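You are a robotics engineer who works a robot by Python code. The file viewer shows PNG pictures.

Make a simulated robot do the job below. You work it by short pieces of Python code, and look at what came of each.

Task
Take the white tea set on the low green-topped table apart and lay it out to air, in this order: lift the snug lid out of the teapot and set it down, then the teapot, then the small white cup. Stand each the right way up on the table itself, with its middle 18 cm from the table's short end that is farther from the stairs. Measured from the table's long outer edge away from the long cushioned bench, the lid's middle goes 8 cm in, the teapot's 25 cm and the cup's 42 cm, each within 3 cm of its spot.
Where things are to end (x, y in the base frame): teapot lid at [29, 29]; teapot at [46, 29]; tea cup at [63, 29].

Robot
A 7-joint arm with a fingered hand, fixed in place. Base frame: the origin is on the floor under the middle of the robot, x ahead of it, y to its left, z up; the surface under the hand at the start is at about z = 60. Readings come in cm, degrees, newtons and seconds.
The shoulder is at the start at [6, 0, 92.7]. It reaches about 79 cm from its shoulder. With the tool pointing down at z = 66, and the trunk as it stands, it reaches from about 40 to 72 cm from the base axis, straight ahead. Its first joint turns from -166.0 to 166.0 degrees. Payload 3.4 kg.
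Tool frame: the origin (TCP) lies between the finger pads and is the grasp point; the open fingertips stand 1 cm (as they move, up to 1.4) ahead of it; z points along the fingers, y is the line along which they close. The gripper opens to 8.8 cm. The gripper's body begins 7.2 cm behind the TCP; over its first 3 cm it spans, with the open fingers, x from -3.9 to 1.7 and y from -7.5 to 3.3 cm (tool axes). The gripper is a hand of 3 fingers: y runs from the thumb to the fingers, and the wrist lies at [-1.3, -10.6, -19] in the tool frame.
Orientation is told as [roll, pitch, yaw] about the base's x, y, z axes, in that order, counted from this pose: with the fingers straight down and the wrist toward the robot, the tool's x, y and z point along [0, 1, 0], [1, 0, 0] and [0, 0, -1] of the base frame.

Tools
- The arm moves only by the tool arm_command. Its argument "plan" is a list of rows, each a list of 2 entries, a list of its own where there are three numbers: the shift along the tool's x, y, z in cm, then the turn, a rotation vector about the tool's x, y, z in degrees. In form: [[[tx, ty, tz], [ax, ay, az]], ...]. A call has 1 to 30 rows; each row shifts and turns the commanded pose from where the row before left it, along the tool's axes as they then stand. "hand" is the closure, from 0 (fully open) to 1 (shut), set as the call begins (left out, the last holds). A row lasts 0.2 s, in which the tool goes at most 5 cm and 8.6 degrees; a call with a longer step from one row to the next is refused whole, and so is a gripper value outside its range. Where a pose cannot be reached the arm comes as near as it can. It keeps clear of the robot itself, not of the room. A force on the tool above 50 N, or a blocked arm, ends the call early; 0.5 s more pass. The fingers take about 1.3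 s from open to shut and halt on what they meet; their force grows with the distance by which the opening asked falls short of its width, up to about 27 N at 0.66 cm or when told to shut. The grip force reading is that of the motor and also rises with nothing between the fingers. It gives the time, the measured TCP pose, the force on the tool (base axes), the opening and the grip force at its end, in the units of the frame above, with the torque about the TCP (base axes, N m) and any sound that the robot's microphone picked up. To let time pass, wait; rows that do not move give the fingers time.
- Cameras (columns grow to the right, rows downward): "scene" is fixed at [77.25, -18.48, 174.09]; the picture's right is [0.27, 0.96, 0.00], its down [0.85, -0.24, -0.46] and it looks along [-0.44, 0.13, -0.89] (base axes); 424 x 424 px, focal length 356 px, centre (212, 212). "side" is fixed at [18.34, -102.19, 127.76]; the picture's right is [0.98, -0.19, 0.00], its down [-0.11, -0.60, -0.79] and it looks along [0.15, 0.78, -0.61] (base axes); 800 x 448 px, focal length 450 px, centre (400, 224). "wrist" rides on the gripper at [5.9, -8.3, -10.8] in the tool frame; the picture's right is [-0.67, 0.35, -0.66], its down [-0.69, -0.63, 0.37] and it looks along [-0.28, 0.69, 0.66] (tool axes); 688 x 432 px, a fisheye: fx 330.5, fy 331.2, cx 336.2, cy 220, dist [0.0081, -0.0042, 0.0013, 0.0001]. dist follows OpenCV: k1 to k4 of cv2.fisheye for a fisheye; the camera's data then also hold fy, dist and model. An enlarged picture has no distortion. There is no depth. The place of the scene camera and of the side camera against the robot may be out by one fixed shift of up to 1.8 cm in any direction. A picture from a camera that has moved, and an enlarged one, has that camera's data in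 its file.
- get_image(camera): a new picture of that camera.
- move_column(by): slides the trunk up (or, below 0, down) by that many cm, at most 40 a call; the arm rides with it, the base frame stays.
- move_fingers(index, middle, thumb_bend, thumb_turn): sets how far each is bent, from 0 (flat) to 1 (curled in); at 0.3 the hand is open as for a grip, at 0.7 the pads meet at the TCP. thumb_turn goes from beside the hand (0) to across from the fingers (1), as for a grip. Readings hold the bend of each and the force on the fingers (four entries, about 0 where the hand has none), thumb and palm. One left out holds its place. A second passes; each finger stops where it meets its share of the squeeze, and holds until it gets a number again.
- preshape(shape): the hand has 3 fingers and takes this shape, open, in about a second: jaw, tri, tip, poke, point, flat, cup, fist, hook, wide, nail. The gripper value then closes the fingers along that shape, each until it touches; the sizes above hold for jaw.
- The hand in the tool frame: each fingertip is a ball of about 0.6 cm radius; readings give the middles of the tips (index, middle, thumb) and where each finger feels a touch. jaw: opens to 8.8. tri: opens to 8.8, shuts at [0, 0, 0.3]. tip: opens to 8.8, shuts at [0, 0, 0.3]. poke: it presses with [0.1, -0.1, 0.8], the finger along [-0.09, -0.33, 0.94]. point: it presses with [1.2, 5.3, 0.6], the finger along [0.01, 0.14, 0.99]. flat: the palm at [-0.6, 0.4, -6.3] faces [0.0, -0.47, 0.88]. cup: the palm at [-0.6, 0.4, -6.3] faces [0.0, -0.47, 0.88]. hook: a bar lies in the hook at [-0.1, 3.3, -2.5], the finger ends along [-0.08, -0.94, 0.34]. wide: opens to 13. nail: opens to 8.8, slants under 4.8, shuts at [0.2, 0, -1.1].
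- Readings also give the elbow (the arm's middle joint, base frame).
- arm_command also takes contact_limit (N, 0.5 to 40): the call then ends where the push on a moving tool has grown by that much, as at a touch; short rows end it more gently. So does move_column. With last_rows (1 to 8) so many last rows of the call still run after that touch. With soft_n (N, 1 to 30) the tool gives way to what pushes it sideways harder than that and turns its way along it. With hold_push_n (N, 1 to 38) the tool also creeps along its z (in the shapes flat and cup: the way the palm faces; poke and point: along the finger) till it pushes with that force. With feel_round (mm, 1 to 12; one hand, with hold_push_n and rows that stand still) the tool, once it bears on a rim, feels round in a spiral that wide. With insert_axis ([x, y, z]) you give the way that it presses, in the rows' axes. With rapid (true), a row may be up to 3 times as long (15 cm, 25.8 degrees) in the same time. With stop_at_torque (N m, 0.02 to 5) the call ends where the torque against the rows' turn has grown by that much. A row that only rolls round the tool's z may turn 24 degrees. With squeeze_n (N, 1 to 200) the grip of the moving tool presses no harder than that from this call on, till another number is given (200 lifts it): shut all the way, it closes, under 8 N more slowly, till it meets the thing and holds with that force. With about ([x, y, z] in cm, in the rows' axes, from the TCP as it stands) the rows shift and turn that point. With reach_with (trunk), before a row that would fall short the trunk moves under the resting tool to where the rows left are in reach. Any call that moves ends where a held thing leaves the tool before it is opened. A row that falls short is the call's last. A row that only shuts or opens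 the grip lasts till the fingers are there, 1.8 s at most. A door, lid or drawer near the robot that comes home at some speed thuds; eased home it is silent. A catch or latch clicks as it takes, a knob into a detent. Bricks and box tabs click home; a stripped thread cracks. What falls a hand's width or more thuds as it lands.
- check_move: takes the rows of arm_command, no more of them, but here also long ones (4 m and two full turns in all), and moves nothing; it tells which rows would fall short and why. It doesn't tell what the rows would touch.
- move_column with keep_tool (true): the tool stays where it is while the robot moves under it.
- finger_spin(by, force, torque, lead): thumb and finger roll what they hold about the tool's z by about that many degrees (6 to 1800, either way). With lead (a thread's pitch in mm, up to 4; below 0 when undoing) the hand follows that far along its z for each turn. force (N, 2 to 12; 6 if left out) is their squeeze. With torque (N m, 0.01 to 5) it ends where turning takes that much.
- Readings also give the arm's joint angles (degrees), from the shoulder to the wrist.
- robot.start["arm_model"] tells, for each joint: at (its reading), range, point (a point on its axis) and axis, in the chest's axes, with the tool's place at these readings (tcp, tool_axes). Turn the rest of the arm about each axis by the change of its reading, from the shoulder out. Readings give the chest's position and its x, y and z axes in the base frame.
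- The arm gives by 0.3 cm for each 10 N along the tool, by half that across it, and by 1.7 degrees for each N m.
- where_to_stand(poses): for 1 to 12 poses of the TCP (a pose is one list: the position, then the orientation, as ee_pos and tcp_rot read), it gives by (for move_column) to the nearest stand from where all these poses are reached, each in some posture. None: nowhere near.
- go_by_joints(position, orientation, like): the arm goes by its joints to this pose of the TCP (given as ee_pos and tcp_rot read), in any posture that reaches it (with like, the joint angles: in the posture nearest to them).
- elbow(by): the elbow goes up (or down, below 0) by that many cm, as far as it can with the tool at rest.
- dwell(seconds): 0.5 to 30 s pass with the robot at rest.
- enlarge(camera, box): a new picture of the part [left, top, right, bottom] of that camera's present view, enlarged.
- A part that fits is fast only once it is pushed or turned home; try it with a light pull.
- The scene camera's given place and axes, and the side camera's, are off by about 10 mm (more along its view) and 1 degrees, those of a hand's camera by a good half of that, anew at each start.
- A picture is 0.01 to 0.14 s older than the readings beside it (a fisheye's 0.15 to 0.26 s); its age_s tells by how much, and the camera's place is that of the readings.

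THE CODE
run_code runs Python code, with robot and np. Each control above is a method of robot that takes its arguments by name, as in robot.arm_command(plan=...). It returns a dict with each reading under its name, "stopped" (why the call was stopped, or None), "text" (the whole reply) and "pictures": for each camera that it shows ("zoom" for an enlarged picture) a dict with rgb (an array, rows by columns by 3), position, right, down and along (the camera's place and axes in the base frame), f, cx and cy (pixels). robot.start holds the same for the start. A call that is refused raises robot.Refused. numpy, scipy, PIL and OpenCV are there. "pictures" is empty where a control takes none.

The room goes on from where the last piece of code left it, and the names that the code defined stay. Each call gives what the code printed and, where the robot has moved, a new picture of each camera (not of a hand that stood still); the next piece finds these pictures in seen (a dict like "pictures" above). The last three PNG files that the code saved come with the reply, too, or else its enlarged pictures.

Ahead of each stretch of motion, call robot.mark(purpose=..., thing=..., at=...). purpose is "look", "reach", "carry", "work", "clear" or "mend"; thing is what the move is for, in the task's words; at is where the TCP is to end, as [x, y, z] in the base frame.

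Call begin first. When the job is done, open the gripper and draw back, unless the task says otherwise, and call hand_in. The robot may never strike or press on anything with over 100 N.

Request:
begin()

```text
The code runs in /workdir/runs/start0.
clock: 0.0
ee_pos: [55.33, 8.09, 85.15]
tcp_rot: [-0.1, 0.1, 0.1]
wrist_force: [0.1, 0.1, 0.5]
torque: [0.01, -0.02, -0.03]
opening: 8.77
grip_force: 0.0
shape: jaw
bend: [0.3, 0.3, 0.3, 0.97]
finger forces: [0.0, 0.0, 0.1, 0.0, 0.0, 0.0]
fingertips: [[0.49, 4.86, 0.19], [-0.94, 5.03, 0.32], [-0.02, -5.03, 0.09]]
joint angles: [-27.5, 17.3, -20.0, 103.5, -0.8, 23.6, 10.8]
elbow: [16.12, 4.14, 116.52]
trunk travel left (down, up): [-40.0, 19.0]
chest position: [0.02, 0.1, 92.57]
chest axes: [[1.0, 0.0, -0.0004], [0.0, 1.0, -0.0007], [0.0004, 0.0007, 1.0]]
at 0 s; pictures: scene, wrist, side
```

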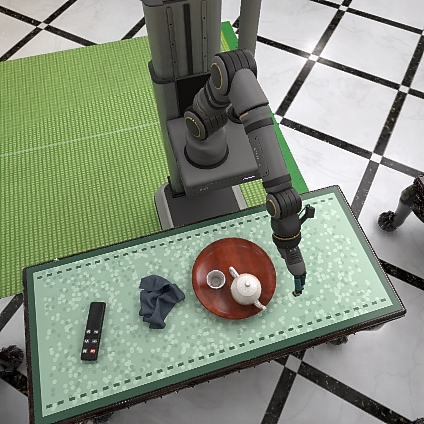

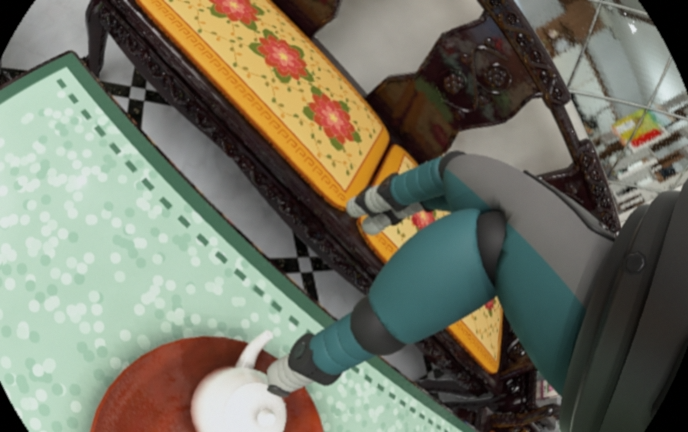

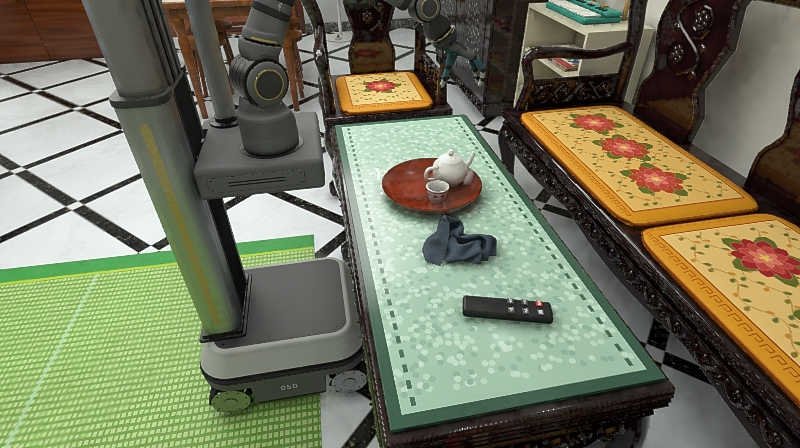

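```python
from PIL import Image
print(robot.start.keys())
print(robot.start['arm_model'])
for k,v in robot.start['pictures'].items():
    print(k,{a:b for a,b in v.items() if a!='rgb'})
z1=robot.enlarge(camera='scene',box=[200,250,280,330])
z2=robot.enlarge(camera='side',box=[410,135,490,215])
print(z1['text']); print({a:b for a,b in z1['pictures']['zoom'].items() if a!='rgb'}, z1['pictures']['zoom']['rgb'].shape)
print({a:b for a,b in z2['pictures']['zoom'].items() if a!='rgb'}, z2['pictures']['zoom']['rgb'].shape)
```

```text
dict_keys(['stopped', 'text', 'clock', 'ee_pos', 'tcp_rot', 'wrist_force', 'torque', 'opening', 'grip_force', 'shape', 'bend', 'finger forces', 'fingertips', 'joint angles', 'elbow', 'trunk travel left (down, up)', 'chest position', 'chest axes', 'pictures', 'arm_model'])
{'at': [-27.5, 17.32, -20.02, 103.53, -0.78, 23.55, 10.84], 'range': [[-164.0, 164.0], [-84.0, 118.0], [-147.0, 147.0], [2.0, 147.0], [-164.0, 164.0], [-115.0, 115.0], [-172.0, 172.0]], 'point': [[5.97, -0.05, -15.32], [5.97, -0.06, 0.03], [8.03, 1.01, 7.49], [16.1, 3.88, 23.93], [26.35, 5.18, 21.97], [44.63, 6.78, 11.52], [48.85, 6.78, 5.93]], 'axis': [[0.0004, 0.0007, -1.0], [-0.4618, 0.887, 0.0004], [0.2637, 0.1369, 0.9548], [-0.144, 0.9844, -0.1013], [0.8657, 0.0757, -0.4949], [-0.1506, 0.9821, -0.1131], [0.6027, 0.0005, -0.7979]], 'slides': [False, False, False, False, False, False, False], 'tcp': [55.24, 8.06, -7.45], 'tool_axes': [[-0.0005, 1.0, 0.0003], [1.0, 0.0005, 0.0012], [0.0012, 0.0003, -1.0]]}
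scene {'position': array([ 77.25, -18.48, 174.09]), 'right': array([0.2733, 0.9619, 0.    ]), 'down': array([ 0.8536, -0.2425, -0.461 ]), 'along': array([-0.4435,  0.126 , -0.8874]), 'f': 355.9, 'cx': 212.0, 'cy': 212.0, 'age_s': 0.039}
wrist {'position': array([47.02, 14.12, 95.94]), 'right': array([ 0.3484, -0.6691,  0.6565]), 'down': array([-0.6296, -0.6859, -0.3649]), 'along': array([ 0.6945, -0.2862, -0.6601]), 'f': 330.5, 'cx': 336.2, 'cy': 220.0, 'fy': 331.2, 'dist': array([ 0.0081, -0.0042,  0.0013,  0.0001]), 'model': 'fisheye', 'age_s': 0.198}
side {'position': array([  18.34, -102.19,  127.76]), 'right': array([ 0.9823, -0.1873,  0.    ]), 'down': array([-0.1143, -0.5995, -0.7921]), 'along': array([ 0.1484,  0.7781, -0.6103]), 'f': 449.5, 'cx': 400.0, 'cy': 224.0, 'age_s': 0.024}
5.30 times; it has an f, cx and cy of its own
{'position': array([ 77.25, -18.48, 174.09]), 'right': array([0.2733, 0.9619, 0.    ]), 'down': array([ 0.8536, -0.2425, -0.461 ]), 'along': array([-0.4435,  0.126 , -0.8874]), 'f': 1886.5, 'cx': 63.6, 'cy': -201.4, 'age_s': 0.039} (424, 424, 3)
{'position': array([  18.34, -102.19,  127.76]), 'right': array([ 0.9823, -0.1873,  0.    ]), 'down': array([-0.1143, -0.5995, -0.7921]), 'along': array([ 0.1484,  0.7781, -0.6103]), 'f': 2517.2, 'cx': 120.0, 'cy': 498.4, 'age_s': 0.024} (448, 800, 3)
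at 0 s; pictures: 002_zoom.png, 003_zoom.png
```

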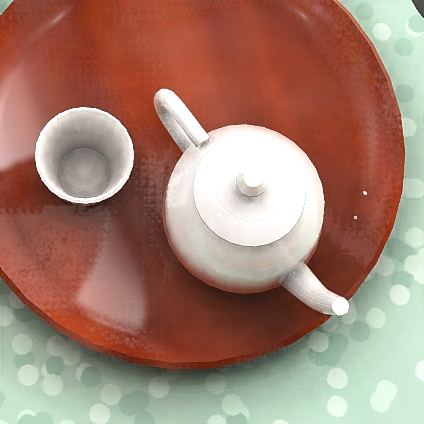

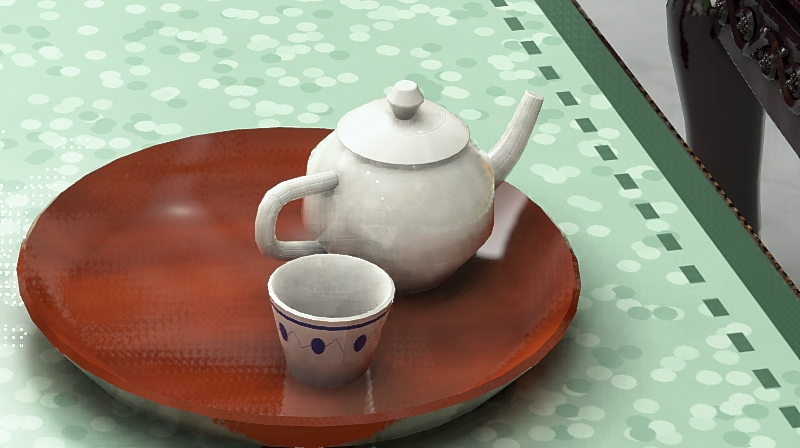

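```python
import cv2
from scipy.spatial.transform import Rotation as Rot
np.set_printoptions(precision=2,suppress=True)
def ray(p,u,v):
    x=(u-p['cx'])/p['f']; y=(v-p['cy'])/p.get('fy',p['f'])
    if p.get('model')=='fisheye':
        K=np.array([[p['f'],0,p['cx']],[0,p['fy'],p['cy']],[0,0,1.]])
        x,y=cv2.fisheye.undistortPoints(np.array([[[u,v]]],float),K,np.array(p['dist'],float))[0,0]
    d=x*np.array(p['right'])+y*np.array(p['down'])+np.array(p['along'])
    return np.array(p['position'],float),d/np.linalg.norm(d)
def proj(p,X):
    d=np.array(X,float)-p['position']
    c=np.array([d@p['right'],d@p['down'],d@p['along']])
    if p.get('model')=='fisheye':
        r=np.hypot(c[0],c[1]); th=np.arctan2(r,c[2]); k=p['dist']
        td=th*(1+k[0]*th**2+k[1]*th**4+k[2]*th**6+k[3]*th**8)
        return np.array([p['cx']+p['f']*td*c[0]/r,p['cy']+p['fy']*td*c[1]/r])
    return np.array([p['cx']+p['f']*c[0]/c[2],p['cy']+p.get('fy',p['f'])*c[1]/c[2]])
def tri(*rs):
    A=np.zeros((3,3));b=np.zeros(3)
    for o,d in rs:
        M=np.eye(3)-np.outer(d,d);A+=M;b+=M@o
    X=np.linalg.solve(A,b)
    return X,[round(float(np.linalg.norm(np.cross(X-o,d))),2) for o,d in rs]
def onz(r,z):
    o,d=r; return o+d*(z-o[2])/d[2]
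Z1=z1['pictures']['zoom'];Z2=z2['pictures']['zoom']
S=robot.start['pictures']
print('knob top',tri(ray(Z1,252,179),ray(Z2,405,85)))
print('spout',tri(ray(Z1,340,306),ray(Z2,534,94)))
print('cup rim',tri(ray(Z1,85,155),ray(Z2,331,286)))
print('lid rim',tri(ray(Z1,250,191),ray(Z2,403,133)))
print('corner far-left',tri(ray(S['scene'],331,186),ray(S['side'],335,125)))
print('corner far-right',tri(ray(S['scene'],402,308),ray(S['side'],464,115)))
print('corner near-l',tri(ray(S['scene'],27,267),ray(S['side'],389,432)))
z3=robot.enlarge(camera='scene',box=[290,170,424,330])
z4=robot.enlarge(camera='side',box=[320,90,500,190])
z5=robot.enlarge(camera='wrist',box=[160,300,340,432])
```

```text
knob top (array([51.5 , -0.2 , 70.52]), [0.04, 0.04])
spout (array([59.06,  2.68, 67.76]), [0.09, 0.09])
cup rim (array([46.05, -8.31, 65.03]), [0.05, 0.05])
lid rim (array([51.55, -0.11, 67.91]), [0.1, 0.1])
corner far-left (array([22.76, 43.05, 60.6 ]), [0.58, 0.58])
corner far-right (array([70.12, 46.6 , 58.7 ]), [0.64, 0.64])
corner near-l (array([ 23.33, -67.31,  60.26]), [0.06, 0.06])
at 0 s; pictures: 004_zoom.png, 005_zoom.png, 006_zoom.png
```

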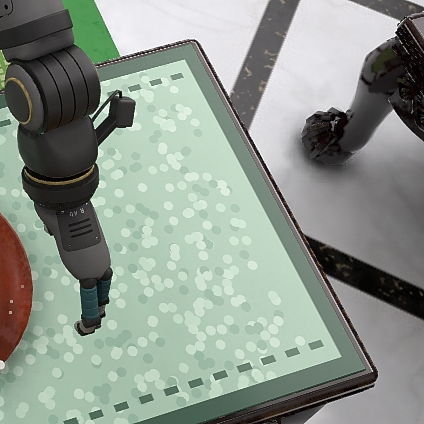

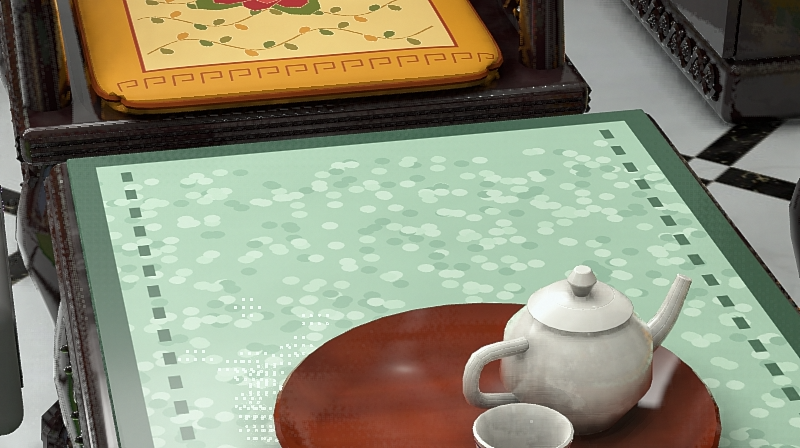

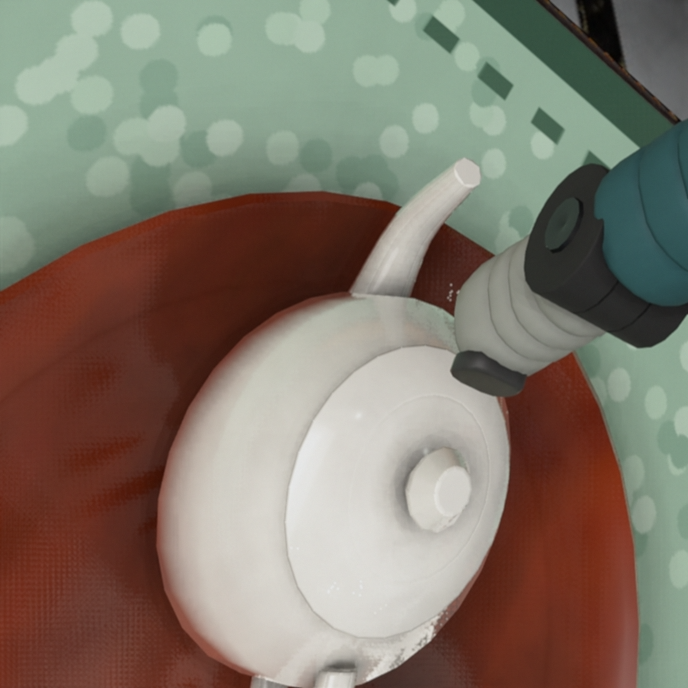

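```python
Z3=z3['pictures']['zoom'];Z4=z4['pictures']['zoom'];Z5=z5['pictures']['zoom']
print({a:b for a,b in Z5.items() if a!='rgb'})
print('knob w+scene',tri(ray(Z5,453,489),ray(Z1,252,179)))
print('knob w+side',tri(ray(Z5,453,489),ray(Z2,405,85)))
print('spout w+scene',tri(ray(Z5,467,173),ray(Z1,340,306)))
print('spout w+side',tri(ray(Z5,467,173),ray(Z2,534,94)))
R0=np.array([[0,1,0],[1,0,0],[0,0,-1.]]).T
def Rof(rpy): return Rot.from_euler('xyz',rpy,degrees=True).as_matrix()@R0
st=robot.start
R=Rof(st['tcp_rot'])
tips=[np.array(st['ee_pos'])+R@np.array(t) for t in st['fingertips']]
print(tips)
z6=robot.enlarge(camera='scene',box=[265,245,335,315])
z7=robot.enlarge(camera='side',box=[420,25,510,100])
from PIL import ImageDraw
def show(p,pts,name,scale=1):
    im=Image.fromarray(np.array(p['rgb'])).convert('RGB')
    if scale!=1: im=im.resize((int(im.width*scale),int(im.height*scale)),Image.LANCZOS)
    d=ImageDraw.Draw(im)
    for X in pts:
        u,v=proj(p,X)*scale; d.ellipse([u-2,v-2,u+2,v+2],outline=(255,0,0))
    im.save(name)
Z6=z6['pictures']['zoom'];Z7=z7['pictures']['zoom']
show(Z6,tips,'a.png',2);show(Z7,tips,'b.png',1.5)
print([proj(Z6,t)*2 for t in tips],[proj(Z7,t)*1.5 for t in tips])
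```

```text
{'position': array([47.02, 14.12, 95.94]), 'right': array([ 0.35, -0.67,  0.66]), 'down': array([-0.63, -0.69, -0.36]), 'along': array([ 0.69, -0.29, -0.66]), 'f': 965.5, 'cx': 674.9, 'cy': -180.2, 'age_s': 0.198}
knob w+scene (array([51.37, -0.27, 70.63]), [0.13, 0.13])
knob w+side (array([51.37, -0.39, 70.59]), [0.1, 0.1])
spout w+scene (array([58.84,  2.52, 67.97]), [0.24, 0.24])
spout w+side (array([58.86,  2.28, 67.89]), [0.15, 0.15])
[array([60.19,  8.59, 84.95]), array([60.36,  7.16, 84.82]), array([50.3 ,  8.06, 85.07])]
[array([381.15, 555.94]), array([319.09, 583.96]), array([188.65, 130.57])] [array([709.31, 516.17]), array([730.23, 537.46]), array([388.72, 541.71])]
at 0 s; pictures: a.png, b.png
```

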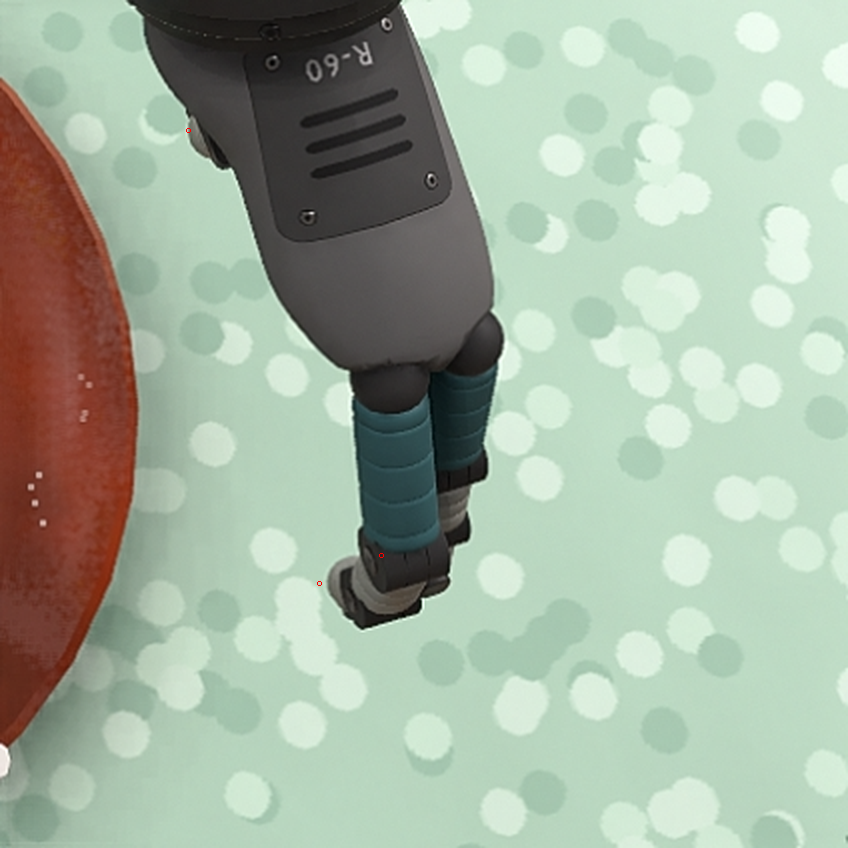

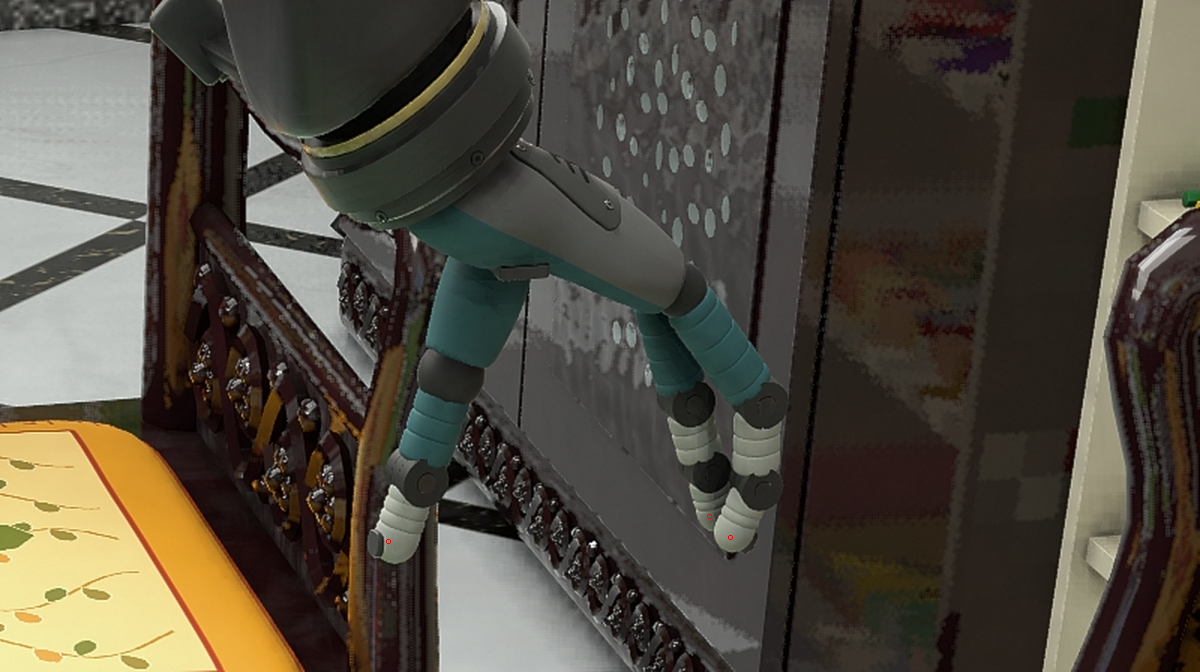

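```python
print('mat corner L',tri(ray(Z3,184,58),ray(Z4,97,167)), 'R',tri(ray(Z3,341,358),ray(Z4,625,121)))
print('dark corner L',tri(ray(Z3,189,43),ray(Z4,67,159)), 'R',tri(ray(Z3,366,369),ray(Z4,640,109)))
for uv in [(193,39),(379,376)]: print(onz(ray(Z3,*uv),60))
for uv in [(48,163),(67,159),(640,109),(648,112)]: print(onz(ray(Z4,*uv),60))
z8=robot.enlarge(camera='side',box=[415,140,485,210]);Z8=z8['pictures']['zoom']
def circ(c,r,z,n=90):
    a=np.linspace(0,2*np.pi,n); return np.c_[c[0]+r*np.cos(a),c[1]+r*np.sin(a),np.full(n,z)]
def overlay(p,curves,name,scale=1,crop=None):
    im=Image.fromarray(np.array(p['rgb'])).convert('RGB')
    im=im.resize((int(im.width*scale),int(im.height*scale)),Image.LANCZOS)
    d=ImageDraw.Draw(im)
    cols=[(255,0,0),(0,0,255),(0,160,0),(255,0,255),(255,140,0),(0,200,200)]
    for i,c in enumerate(curves):
        for X in c:
            u,v=proj(p,X)*scale; d.ellipse([u-1,v-1,u+1,v+1],fill=cols[i%6])
    if crop: im=im.crop([int(c*scale) for c in crop])
    im.save(name)
c=(51.45,-0.3)
overlay(Z2,[],'a0.png',4,crop=[290,60,560,300])
overlay(Z2,[circ(c,.5,70.55,20),circ(c,.9,69.9,30),circ(c,.55,68.95,20),circ(c,3.25,67.8),circ(c,4.7,64.5),circ(c,3.0,61.0),circ((46.0,-8.4),2.95,65.03),circ((46,-8.4),1.9,60.9)],'a.png',3,crop=[240,60,560,400])
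```

```text
mat corner L (array([24.95, 43.37, 59.5 ]), [0.68, 0.68]) R (array([68.29, 44.12, 59.12]), [0.38, 0.38])
dark corner L (array([22.81, 45.14, 59.51]), [0.62, 0.62]) R (array([70.28, 46.43, 58.99]), [0.39, 0.39])
[21.94 46.05 60.  ]
[71.17 47.16 60.  ]
[21.74 42.78 60.  ]
[23.24 43.21 60.  ]
[69.76 43.83 60.  ]
[70.22 43.15 60.  ]
at 0 s; pictures: a0.png, a.png
```

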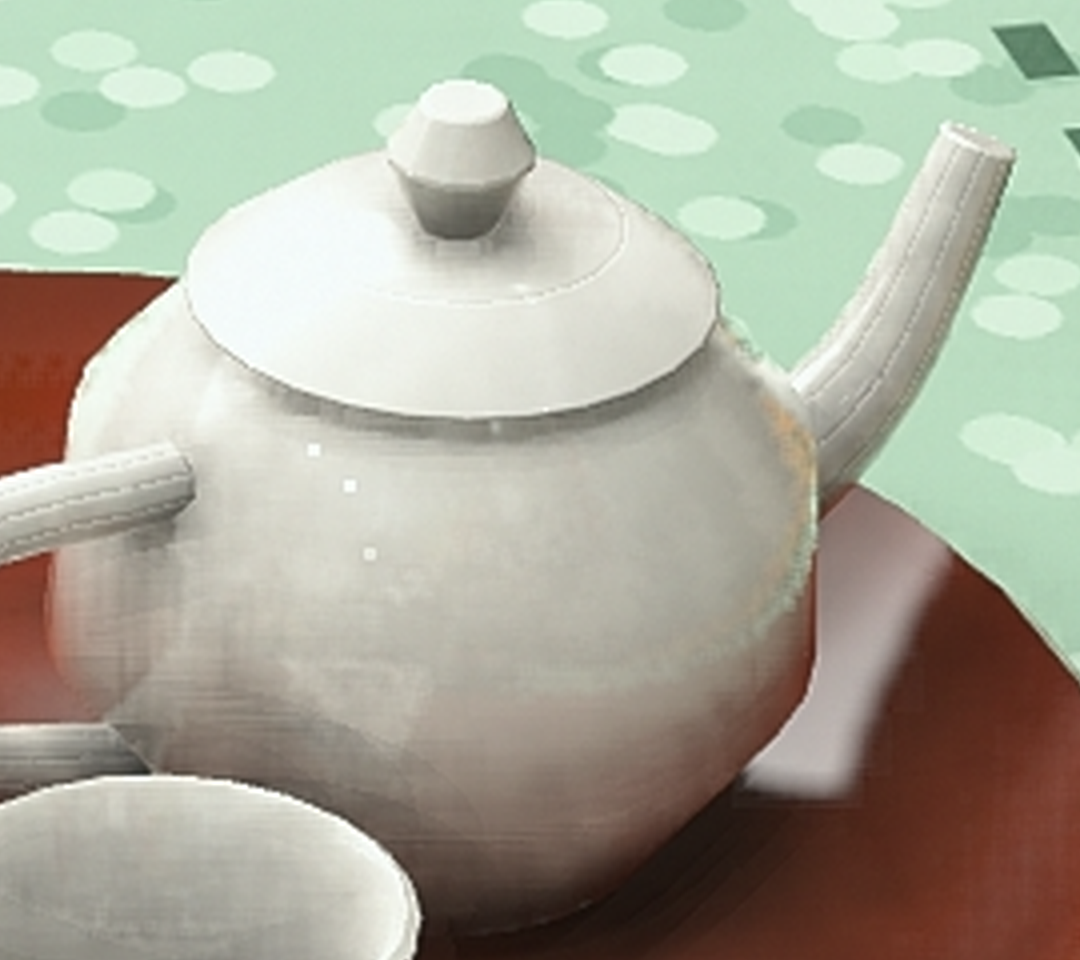

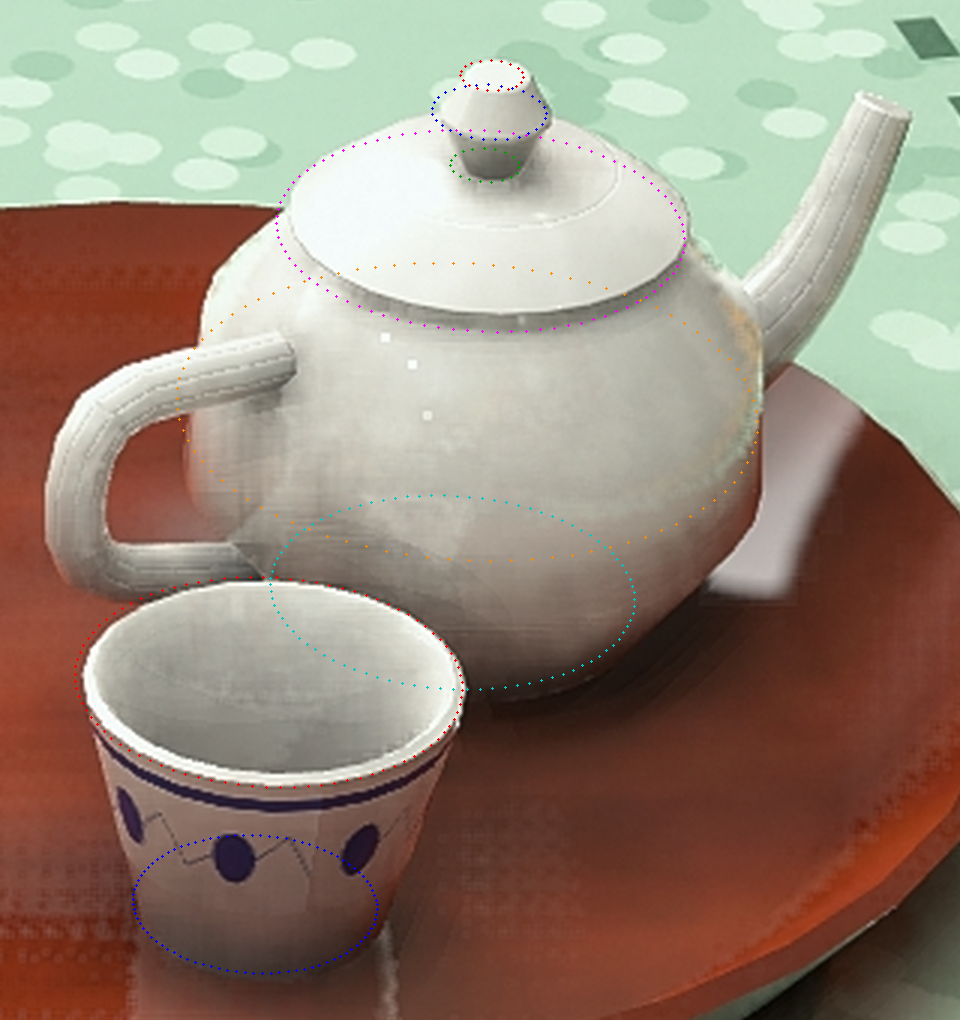

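```python
from scipy.spatial.transform import Slerp
from scipy.interpolate import BSpline
last=robot.start
def cur(): return np.array(last['ee_pos'],float),Rof(last['tcp_rot'])
def rows_from(poses,start=None):
    p,R=start if start is not None else cur(); out=[]
    for q,Q in poses:
        out.append([(R.T@(np.array(q)-p)).tolist(),Rot.from_matrix(R.T@Q).as_rotvec(degrees=True).tolist()])
        p,R=np.array(q,float),Q
    return out
def path(ctrl,rpy_end,vmax=3.5,wmax=6.5,start=None,rot_span=(0,1),ramp=3,nmin=2):
    """smooth B-spline through control points (first=current), eased ends"""
    p0,Ra=start if start is not None else cur()
    P=np.array([p0]+[np.array(c,float) for c in ctrl]); k=min(2,len(P)-1) if len(P)!=4 else 3
    n=len(P); t=np.r_[np.zeros(k),np.linspace(0,1,n-k+1),np.ones(k)]
    u=np.linspace(0,1,600); C=BSpline(t,P,k)(u)
    s=np.r_[0,np.cumsum(np.linalg.norm(np.diff(C,axis=0),axis=1))]; L=max(s[-1],1e-6)
    Rb=Rof(rpy_end); rv=Rot.from_matrix(Ra.T@Rb).as_rotvec(); ang=np.degrees(np.linalg.norm(rv))
    f=s/L if s[-1]>1e-4 else u
    g=np.clip((f-rot_span[0])/(rot_span[1]-rot_span[0]),0,1)
    cost=np.r_[0,np.cumsum(np.maximum(np.diff(s)/vmax,np.diff(g)*ang/wmax)+1e-9)]
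    T=cost[-1]; N=nmin
    while True:
        i=np.arange(N)+1
        w=np.minimum(1,np.minimum(i,N+1-i)/(ramp+0.0))
        if w.sum()>=T: break
        N+=1
    cs=np.cumsum(w)/w.sum()*T
    poses=[]
    for c in cs:
        q=np.array([np.interp(c,cost,C[:,j]) for j in range(3)]); gg=np.interp(c,cost,g)
        poses.append((q,Ra@Rot.from_rotvec(rv*gg).as_matrix()))
    return poses
keys=['clock','ee_pos','tcp_rot','wrist_force','torque','opening','grip_force','finger forces','fingertips','joint angles','elbow']
def rep(r):
    global last
    last=r; print(r['text']); return r
def go(poses,**kw):
    return rep(robot.arm_command(plan=rows_from(poses),**kw))
def chk(ps):
    r=robot.check_move(plan=rows_from([(np.array(p,float),Rof(o)) for p,o in ps])); print(r['text']); return r
chk([((51.4,-.2,75),(0,0,0)),((51.4,-.2,70),(0,0,0)),((51.4,-.2,76),(0,0,0)),((29,29,70),(0,0,45)),((29,29,62.5),(0,0,45)),((29,29,72),(0,0,45)),
     ((51.4,-.3,75),(0,0,100)),((51.4,-.3,63.5),(0,0,100)),((51.4,-.3,72),(0,0,100)),((46,29,70),(0,0,100)),((46,29,62.5),(0,0,100)),((46,29,73),(0,0,100)),
     ((46,-8.4,72),(0,0,25)),((46,-8.4,63.5),(0,0,25)),((46,-8.4,72),(0,0,25)),((63,29,70),(0,0,25)),((63,29,62.5),(0,0,25))])
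```

```text
every row is in reach
fingertips at the last pose, as now bent (base frame): [[67.3, 31.6, 62.4], [67.9, 30.3, 62.3], [58.5, 26.9, 62.5]]
at 0 s; pictures: scene, wrist, side
```

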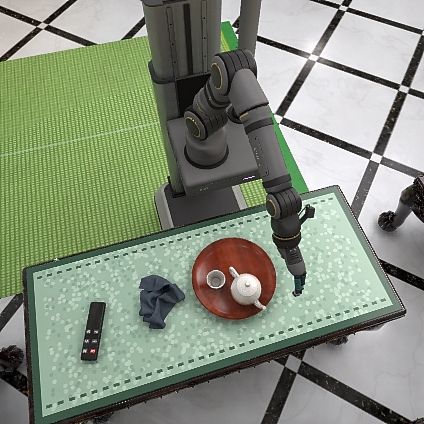

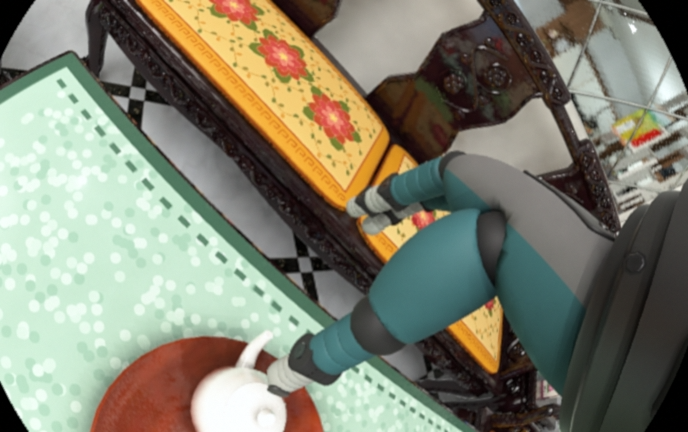

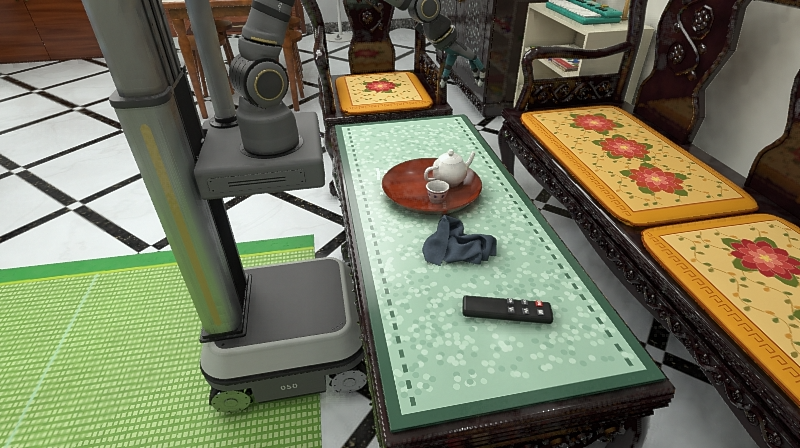

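```python
robot.mark(purpose='reach',thing='teapot lid',at=[51.4,-0.2,70.0])
r=go(path([(51.4,-0.2,79),(51.4,-0.2,73)],(0,0,0),vmax=3.0),hand=0.5)
```

```text
clock: 2.1
ee_pos: [51.38, -0.16, 72.96]
tcp_rot: [-0.1, 0.1, 0.1]
wrist_force: [-0.8, 0.0, 0.5]
torque: [-0.02, 0.03, -0.06]
opening: 4.31
grip_force: 0.0
shape: jaw
bend: [0.5, 0.51, 0.5, 1.0]
finger forces: [0.0, 0.1, 0.0, 0.0, 0.0, 0.0]
fingertips: [[0.48, 2.77, 0.36], [-0.87, 2.66, 0.29], [0.04, -2.84, 0.22]]
joint angles: [7.0, 24.1, 5.0, 119.9, 13.7, -0.9, -16.9]
elbow: [19.74, -1.18, 115.02]
joints allow a turn about the tool's z of: [0.0, -190.0]
trunk travel left (down, up): [-40.0, 19.0]
chest position: [0.02, 0.09, 92.57]
chest axes: [[1.0, 0.0, -0.0004], [0.0, 1.0, -0.0005], [0.0004, 0.0005, 1.0]]
at 2 s; pictures: scene, wrist, side
```

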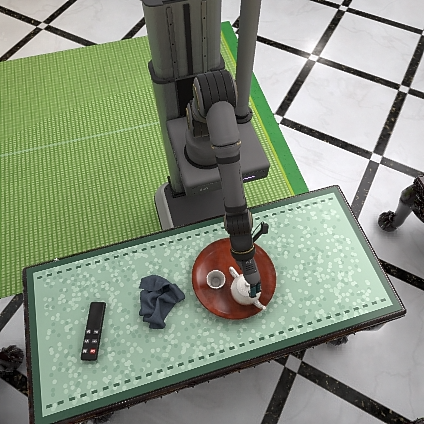

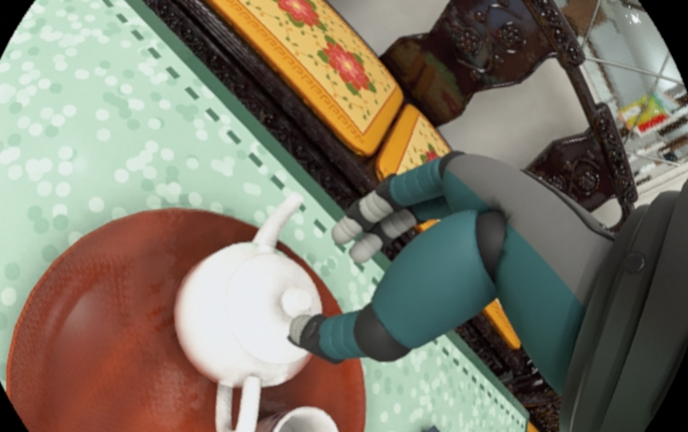

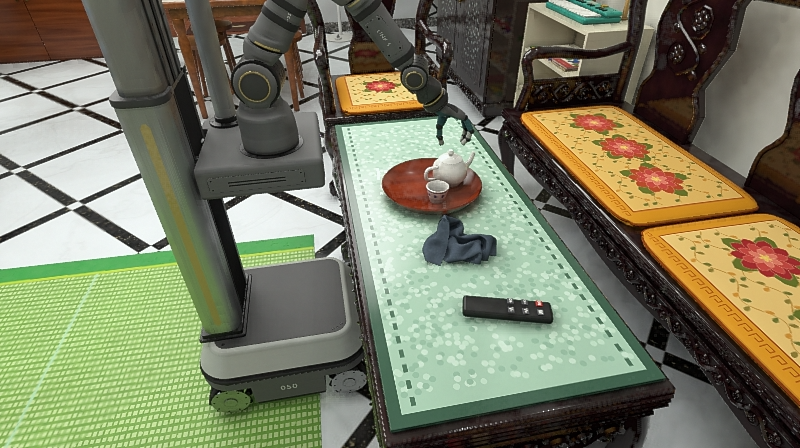

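```python
def tipsb(r=None):
    r=r or last; R=Rof(r['tcp_rot']); return [np.array(r['ee_pos'])+R@np.array(t) for t in r['fingertips']]
def zoom(cam,X,half):
    p=robot.get_image(camera=cam)['pictures'][cam]; u,v=proj(p,X)
    H,W=p['rgb'].shape[:2]
    b=[int(max(0,u-half)),int(max(0,v-half)),int(min(W,u+half)),int(min(H,v+half))]
    return robot.enlarge(camera=cam,box=b)['pictures']['zoom']
K=np.array([51.4,-0.35,70.55])
W1=zoom('wrist',K+[0,0,0.5],110); S1=zoom('side',K+[0,0,1],38)
print(tipsb())
overlay(W1,[circ(K,.5,70.55,20),circ(K,.9,69.9,30),circ(K,3.2,68.05),tipsb()],'a.png',1.5)
overlay(S1,[circ(K,.5,70.55,20),circ(K,.9,69.9,30),circ(K,3.2,68.05),tipsb()],'b.png',1.5)
```

```text
[array([54.15,  0.32, 72.59]), array([54.04, -1.03, 72.67]), array([48.54, -0.13, 72.74])]
at 2 s; pictures: a.png, b.png
```

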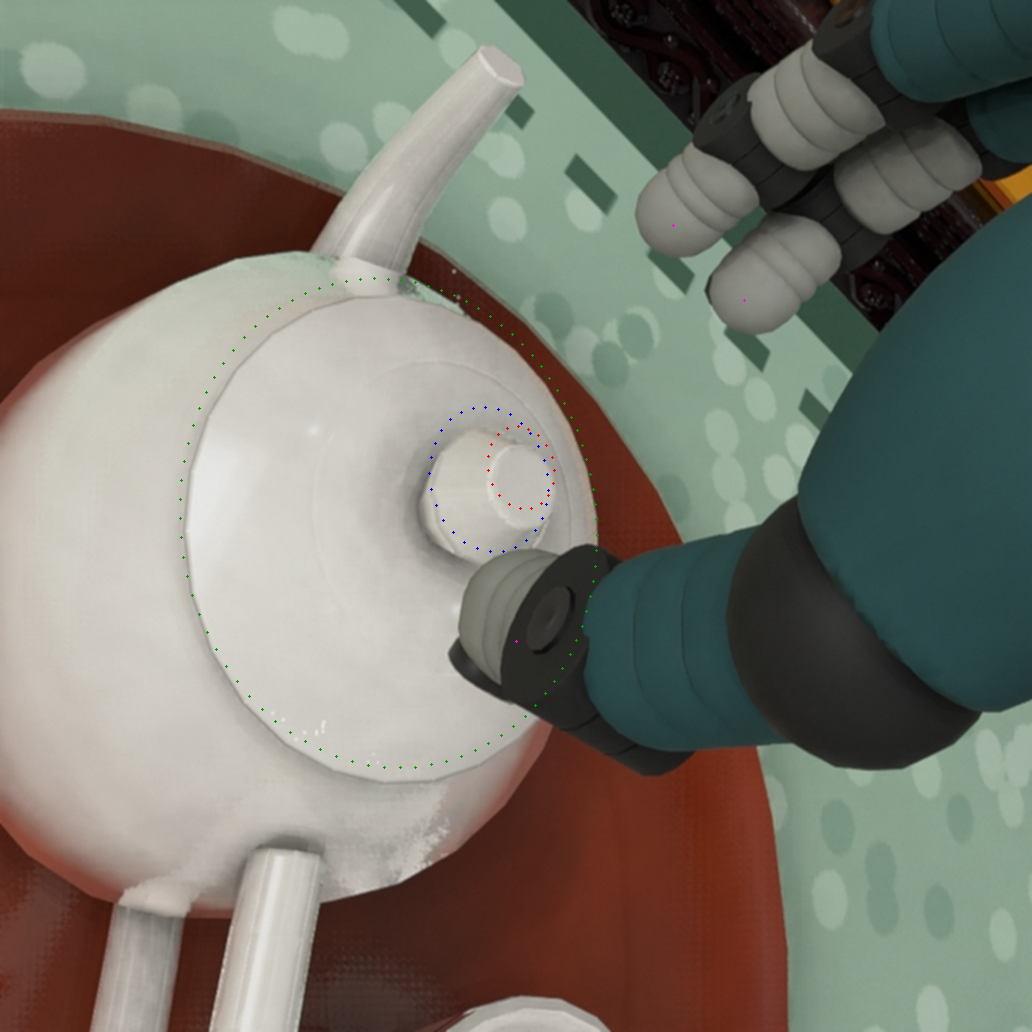

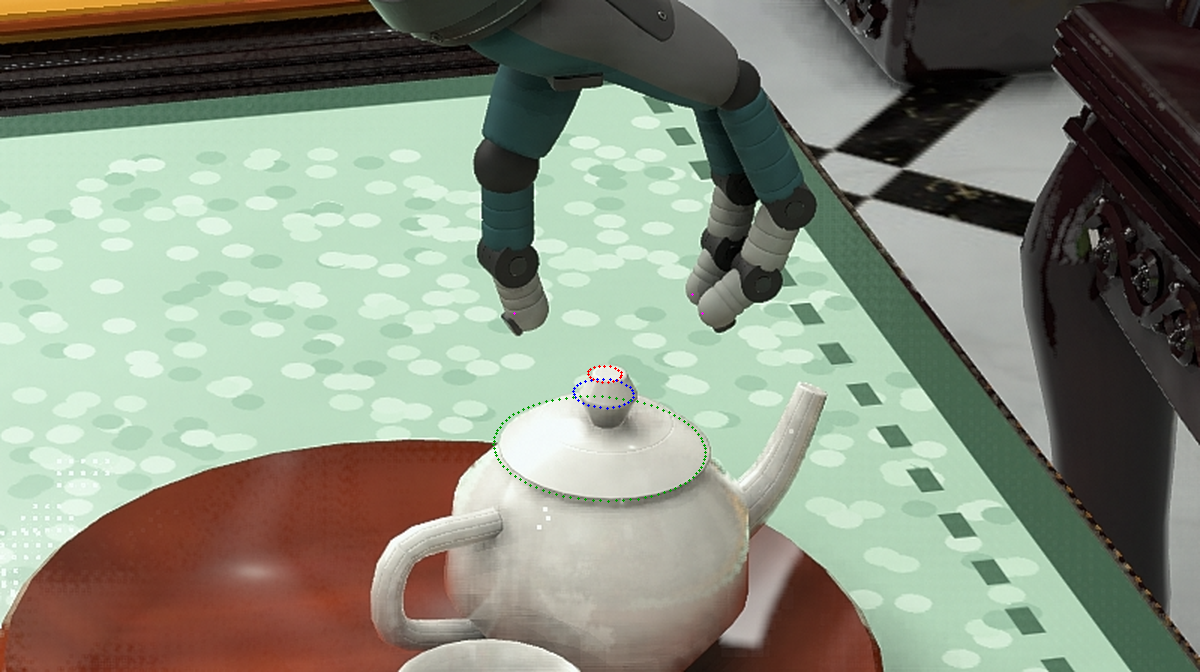

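```python
from scipy.optimize import least_squares
r1=last
def adj(p,e):
    q=dict(p); M=np.array([p['right'],p['down'],p['along']]).T
    M2=M@Rot.from_rotvec(e[3:6],degrees=True).as_matrix()
    q['position']=np.array(p['position'])+M@e[:3]; q['right'],q['down'],q['along']=M2.T
    return q
t0=tips; t1=tipsb(r1)
# (camera idx, picture, point (name or xyz), pixel, sigma px)
OBS=[(0,Z5,'knob',(453,489),2),(0,Z5,'spout',(467,173),2),(0,W1,'knob',(521/1.5,486/1.5),2),(0,W1,'spout',(501/1.5,66/1.5),2),
 (0,W1,t1[0],(684/1.5,209/1.5),4),(0,W1,t1[1],(756/1.5,285/1.5),4),
 (1,Z2,'knob',(405.5,85.3),1),(1,Z2,'spout',(534.5,95.5),1),(1,Z2,'cup',(331.3,287.5),1),
 (1,S1,t1[2],(527/1.5,312/1.5),2.5),(1,S1,t1[1],(717/1.5,310/1.5),2.5),(1,S1,t1[0],(705/1.5,290/1.5),2.5),
 (1,Z7,t0[2],(398/1.5,541/1.5),2.5),(1,Z7,t0[1],(734/1.5,531/1.5),2.5),(1,Z7,t0[0],(713/1.5,511/1.5),2.5),
 (1,Z4,'mL',(97,167),1),(1,Z4,'mR',(625,121),1),(2,Z3,'mL',(184,58),1),(2,Z3,'mR',(341,358),1),
 (2,Z1,'knob',(252,179),1.5),(2,Z1,'spout',(340,306),1),(2,Z1,'cup',(85,155),1),(2,Z6,t0[1],(352/2,580/2),2.5)]
PTS={'knob':K,'spout':[58.9,2.4,67.8],'cup':[46,-8.4,65],'mL':[25,43,60],'mR':[68,44,60]}
def solve():
    names=list(PTS)
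    def res(x):
        E=x[:18].reshape(3,6); P=dict(zip(names,x[18:].reshape(-1,3))); o=[]
        for c,p,X,uv,s in OBS:
            o+=list((proj(adj(p,E[c]),P[X] if isinstance(X,str) else X)-np.array(uv))/s)
        o+=list(E[0]/np.array([.35,.35,.35,.4,.4,.4]))+list(E[1]/np.array([.9,.9,1.2,.6,.6,.6]))+list(E[2]/np.array([.9,.9,1.2,.6,.6,.6]))
        o+=[(P['mL'][2]-P['mR'][2])/.05]
        return np.array(o)
    s=least_squares(res,np.r_[np.zeros(18),np.array([PTS[n] for n in names],float).ravel()])
    E=s.x[:18].reshape(3,6); P=dict(zip(names,s.x[18:].reshape(-1,3)))
    sd=np.sqrt(np.diag(np.linalg.inv(s.jac.T@s.jac)))[18:].reshape(-1,3)
    print(E); 
    for n,d in zip(names,sd): print(n,P[n],d)
    print(s.fun)
    return E,P
E,P=solve()
```

```text
[[-0.13  0.1  -0.08 -0.14  0.1  -0.14]
 [-0.38  0.25 -0.88  0.03 -0.15  0.56]
 [-0.03  0.46  1.55  0.26  0.03  0.91]]
knob [51.07 -0.49 70.44] [0.06 0.06 0.07]
spout [58.58  2.17 67.66] [0.07 0.07 0.08]
cup [45.54 -8.47 64.84] [0.09 0.13 0.12]
mL [24.91 43.16 59.42] [0.26 0.44 0.39]
mR [67.93 42.78 59.41] [0.24 0.4  0.39]
[-0.03  0.35  0.39 -0.05  0.33 -0.5  -0.09 -0.54 -0.45  0.78 -0.63  0.64
  0.25  0.7  -0.7   0.17 -0.01 -0.    0.36 -1.   -0.58 -0.96 -0.11 -0.59
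 -0.17 -0.12  0.64  0.47  0.63  0.22 -0.33  0.33  0.47 -0.35  0.38  0.59
 -0.21 -0.62  0.5  -1.08 -0.32  0.38 -0.    0.01 -0.11  0.76 -0.38  0.29
 -0.21 -0.35  0.24 -0.36 -0.43  0.28 -0.73  0.05 -0.25  0.94 -0.03  0.51
  1.3   0.44  0.05  1.51  0.24]
at 2 s; pictures: none, as the robot has not moved
```

```python
robot.mark(purpose='reach',thing='teapot lid',at=[51.1,-0.35,69.85])
r=go(path([(51.1,-0.35,71.8),(51.1,-0.35,69.85)],(0,0,0),vmax=1.2,ramp=2),contact_limit=4)
if not r['stopped']:
    r=rep(robot.arm_command(plan=[[[0,0,0],[0,0,0]]],hand=1.0,squeeze_n=12))
W2=zoom('wrist',P['knob'],110); S2=zoom('side',P['knob'],38)
```

```text
clock: 4.0
ee_pos: [51.19, -0.29, 69.84]
tcp_rot: [-0.1, 0.1, 0.1]
wrist_force: [0.7, 0.2, 0.2]
torque: [0.01, 0.03, 0.01]
opening: 4.31
grip_force: 0.0
shape: jaw
bend: [0.5, 0.51, 0.5, 1.0]
finger forces: [0.1, 0.1, 0.0, 0.1, 0.0, 0.0]
fingertips: [[0.48, 2.77, 0.36], [-0.87, 2.66, 0.29], [0.04, -2.84, 0.22]]
joint angles: [10.0, 29.4, 7.9, 119.9, 12.2, -6.2, -17.0]
elbow: [21.45, -2.31, 113.7]
joints allow a turn about the tool's z of: [190.0, -190.0]
trunk travel left (down, up): [-40.0, 19.0]
chest position: [0.03, 0.08, 92.57]
chest axes: [[1.0, 0.0, -0.0004], [0.0, 1.0, -0.0005], [0.0004, 0.0005, 1.0]]
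clock: 5.4
ee_pos: [51.14, -0.38, 69.84]
tcp_rot: [0.2, -0.2, 0.1]
wrist_force: [-0.1, 0.2, 1.2]
mean force: [0.15, 0.06, 1.02]
torque: [0.01, -0.05, 0.0]
opening: 2.53
grip_force: 4.8
shape: jaw
bend: [0.62, 0.59, 0.57, 1.0]
finger forces: [2.1, 0.0, 0.0, 0.0, 1.6, 0.0]
fingertips: [[0.48, 1.44, 0.25], [-0.9, 1.87, 0.26], [-0.03, -1.85, 0.2]]
touch: [[0.14, 1.56, 1.02], -, [0.19, -1.46, 0.25]]
joint angles: [11.6, 29.3, 9.3, 120.2, 11.6, -6.5, -16.7]
elbow: [21.59, -2.51, 113.67]
joints allow a turn about the tool's z of: [190.0, -190.0]
trunk travel left (down, up): [-40.0, 19.0]
chest position: [0.02, 0.07, 92.58]
chest axes: [[1.0, 0.0, -0.0003], [0.0, 1.0, -0.0004], [0.0003, 0.0004, 1.0]]
at 5 s; pictures: scene, wrist, side, 021_zoom.png, 023_zoom.png
```

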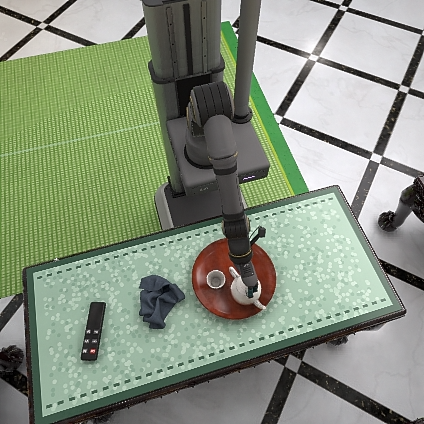

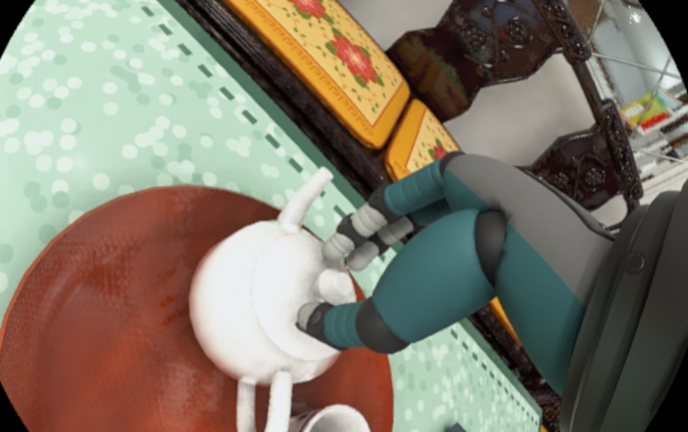

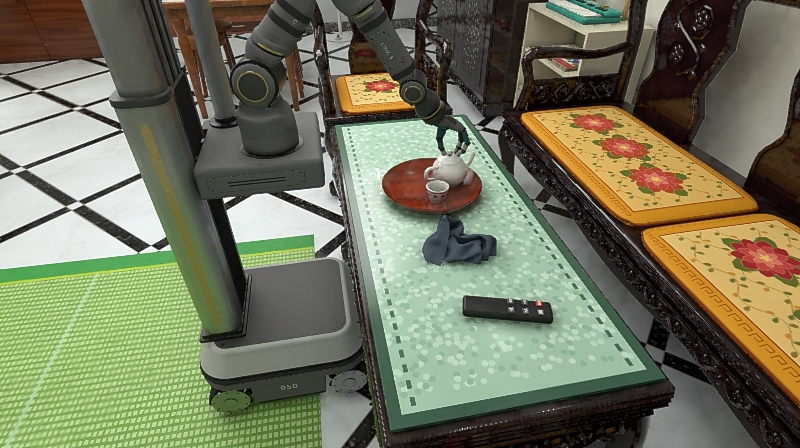

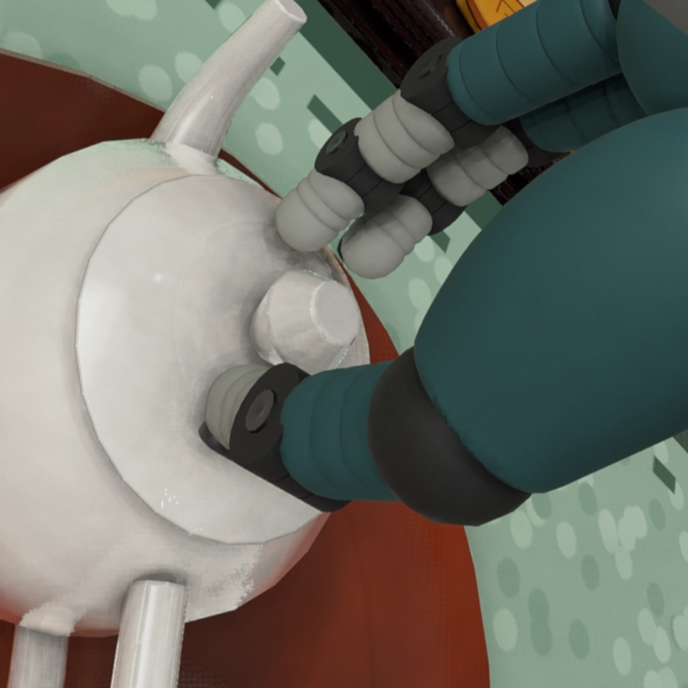

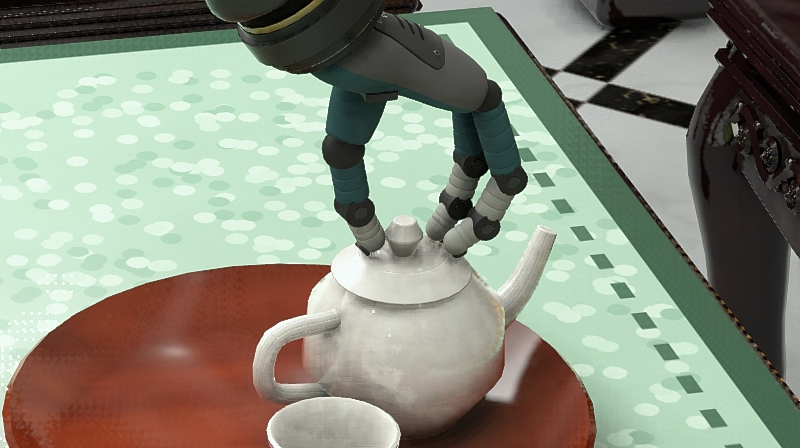

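```python
r=robot.check_move(plan=[[[0,0,0],[0,0,0]]]); print(r['text'])
r=robot.get_image(camera='wrist'); print(r['text'], r.keys())
print(tipsb())
Ws=adj(W2,E[0]); Ss=adj(S2,E[1]); Kn=P['knob']
overlay(Ws,[circ(Kn,.5,70.44,20),circ(Kn,.9,69.8,30),circ(Kn,3.2,67.95),tipsb()],'a.png',2,crop=[150,150,500,500])
overlay(Ss,[circ(Kn,.5,70.44,20),circ(Kn,.9,69.8,30),circ(Kn,3.2,67.95),tipsb()],'b.png',5,crop=[310,170,530,320])
```

```text
every row is in reach
fingertips at the last pose, as now bent (base frame): [[52.6, 0.2, 69.6], [53.0, -1.2, 69.6], [49.3, -0.3, 69.7]]
taken dict_keys(['stopped', 'text', 'taken', 'pictures'])
[array([52.58,  0.1 , 69.6 ]), array([53.01, -1.28, 69.58]), array([49.29, -0.41, 69.63])]
at 5 s; pictures: scene, wrist, side, a.png, b.png
```

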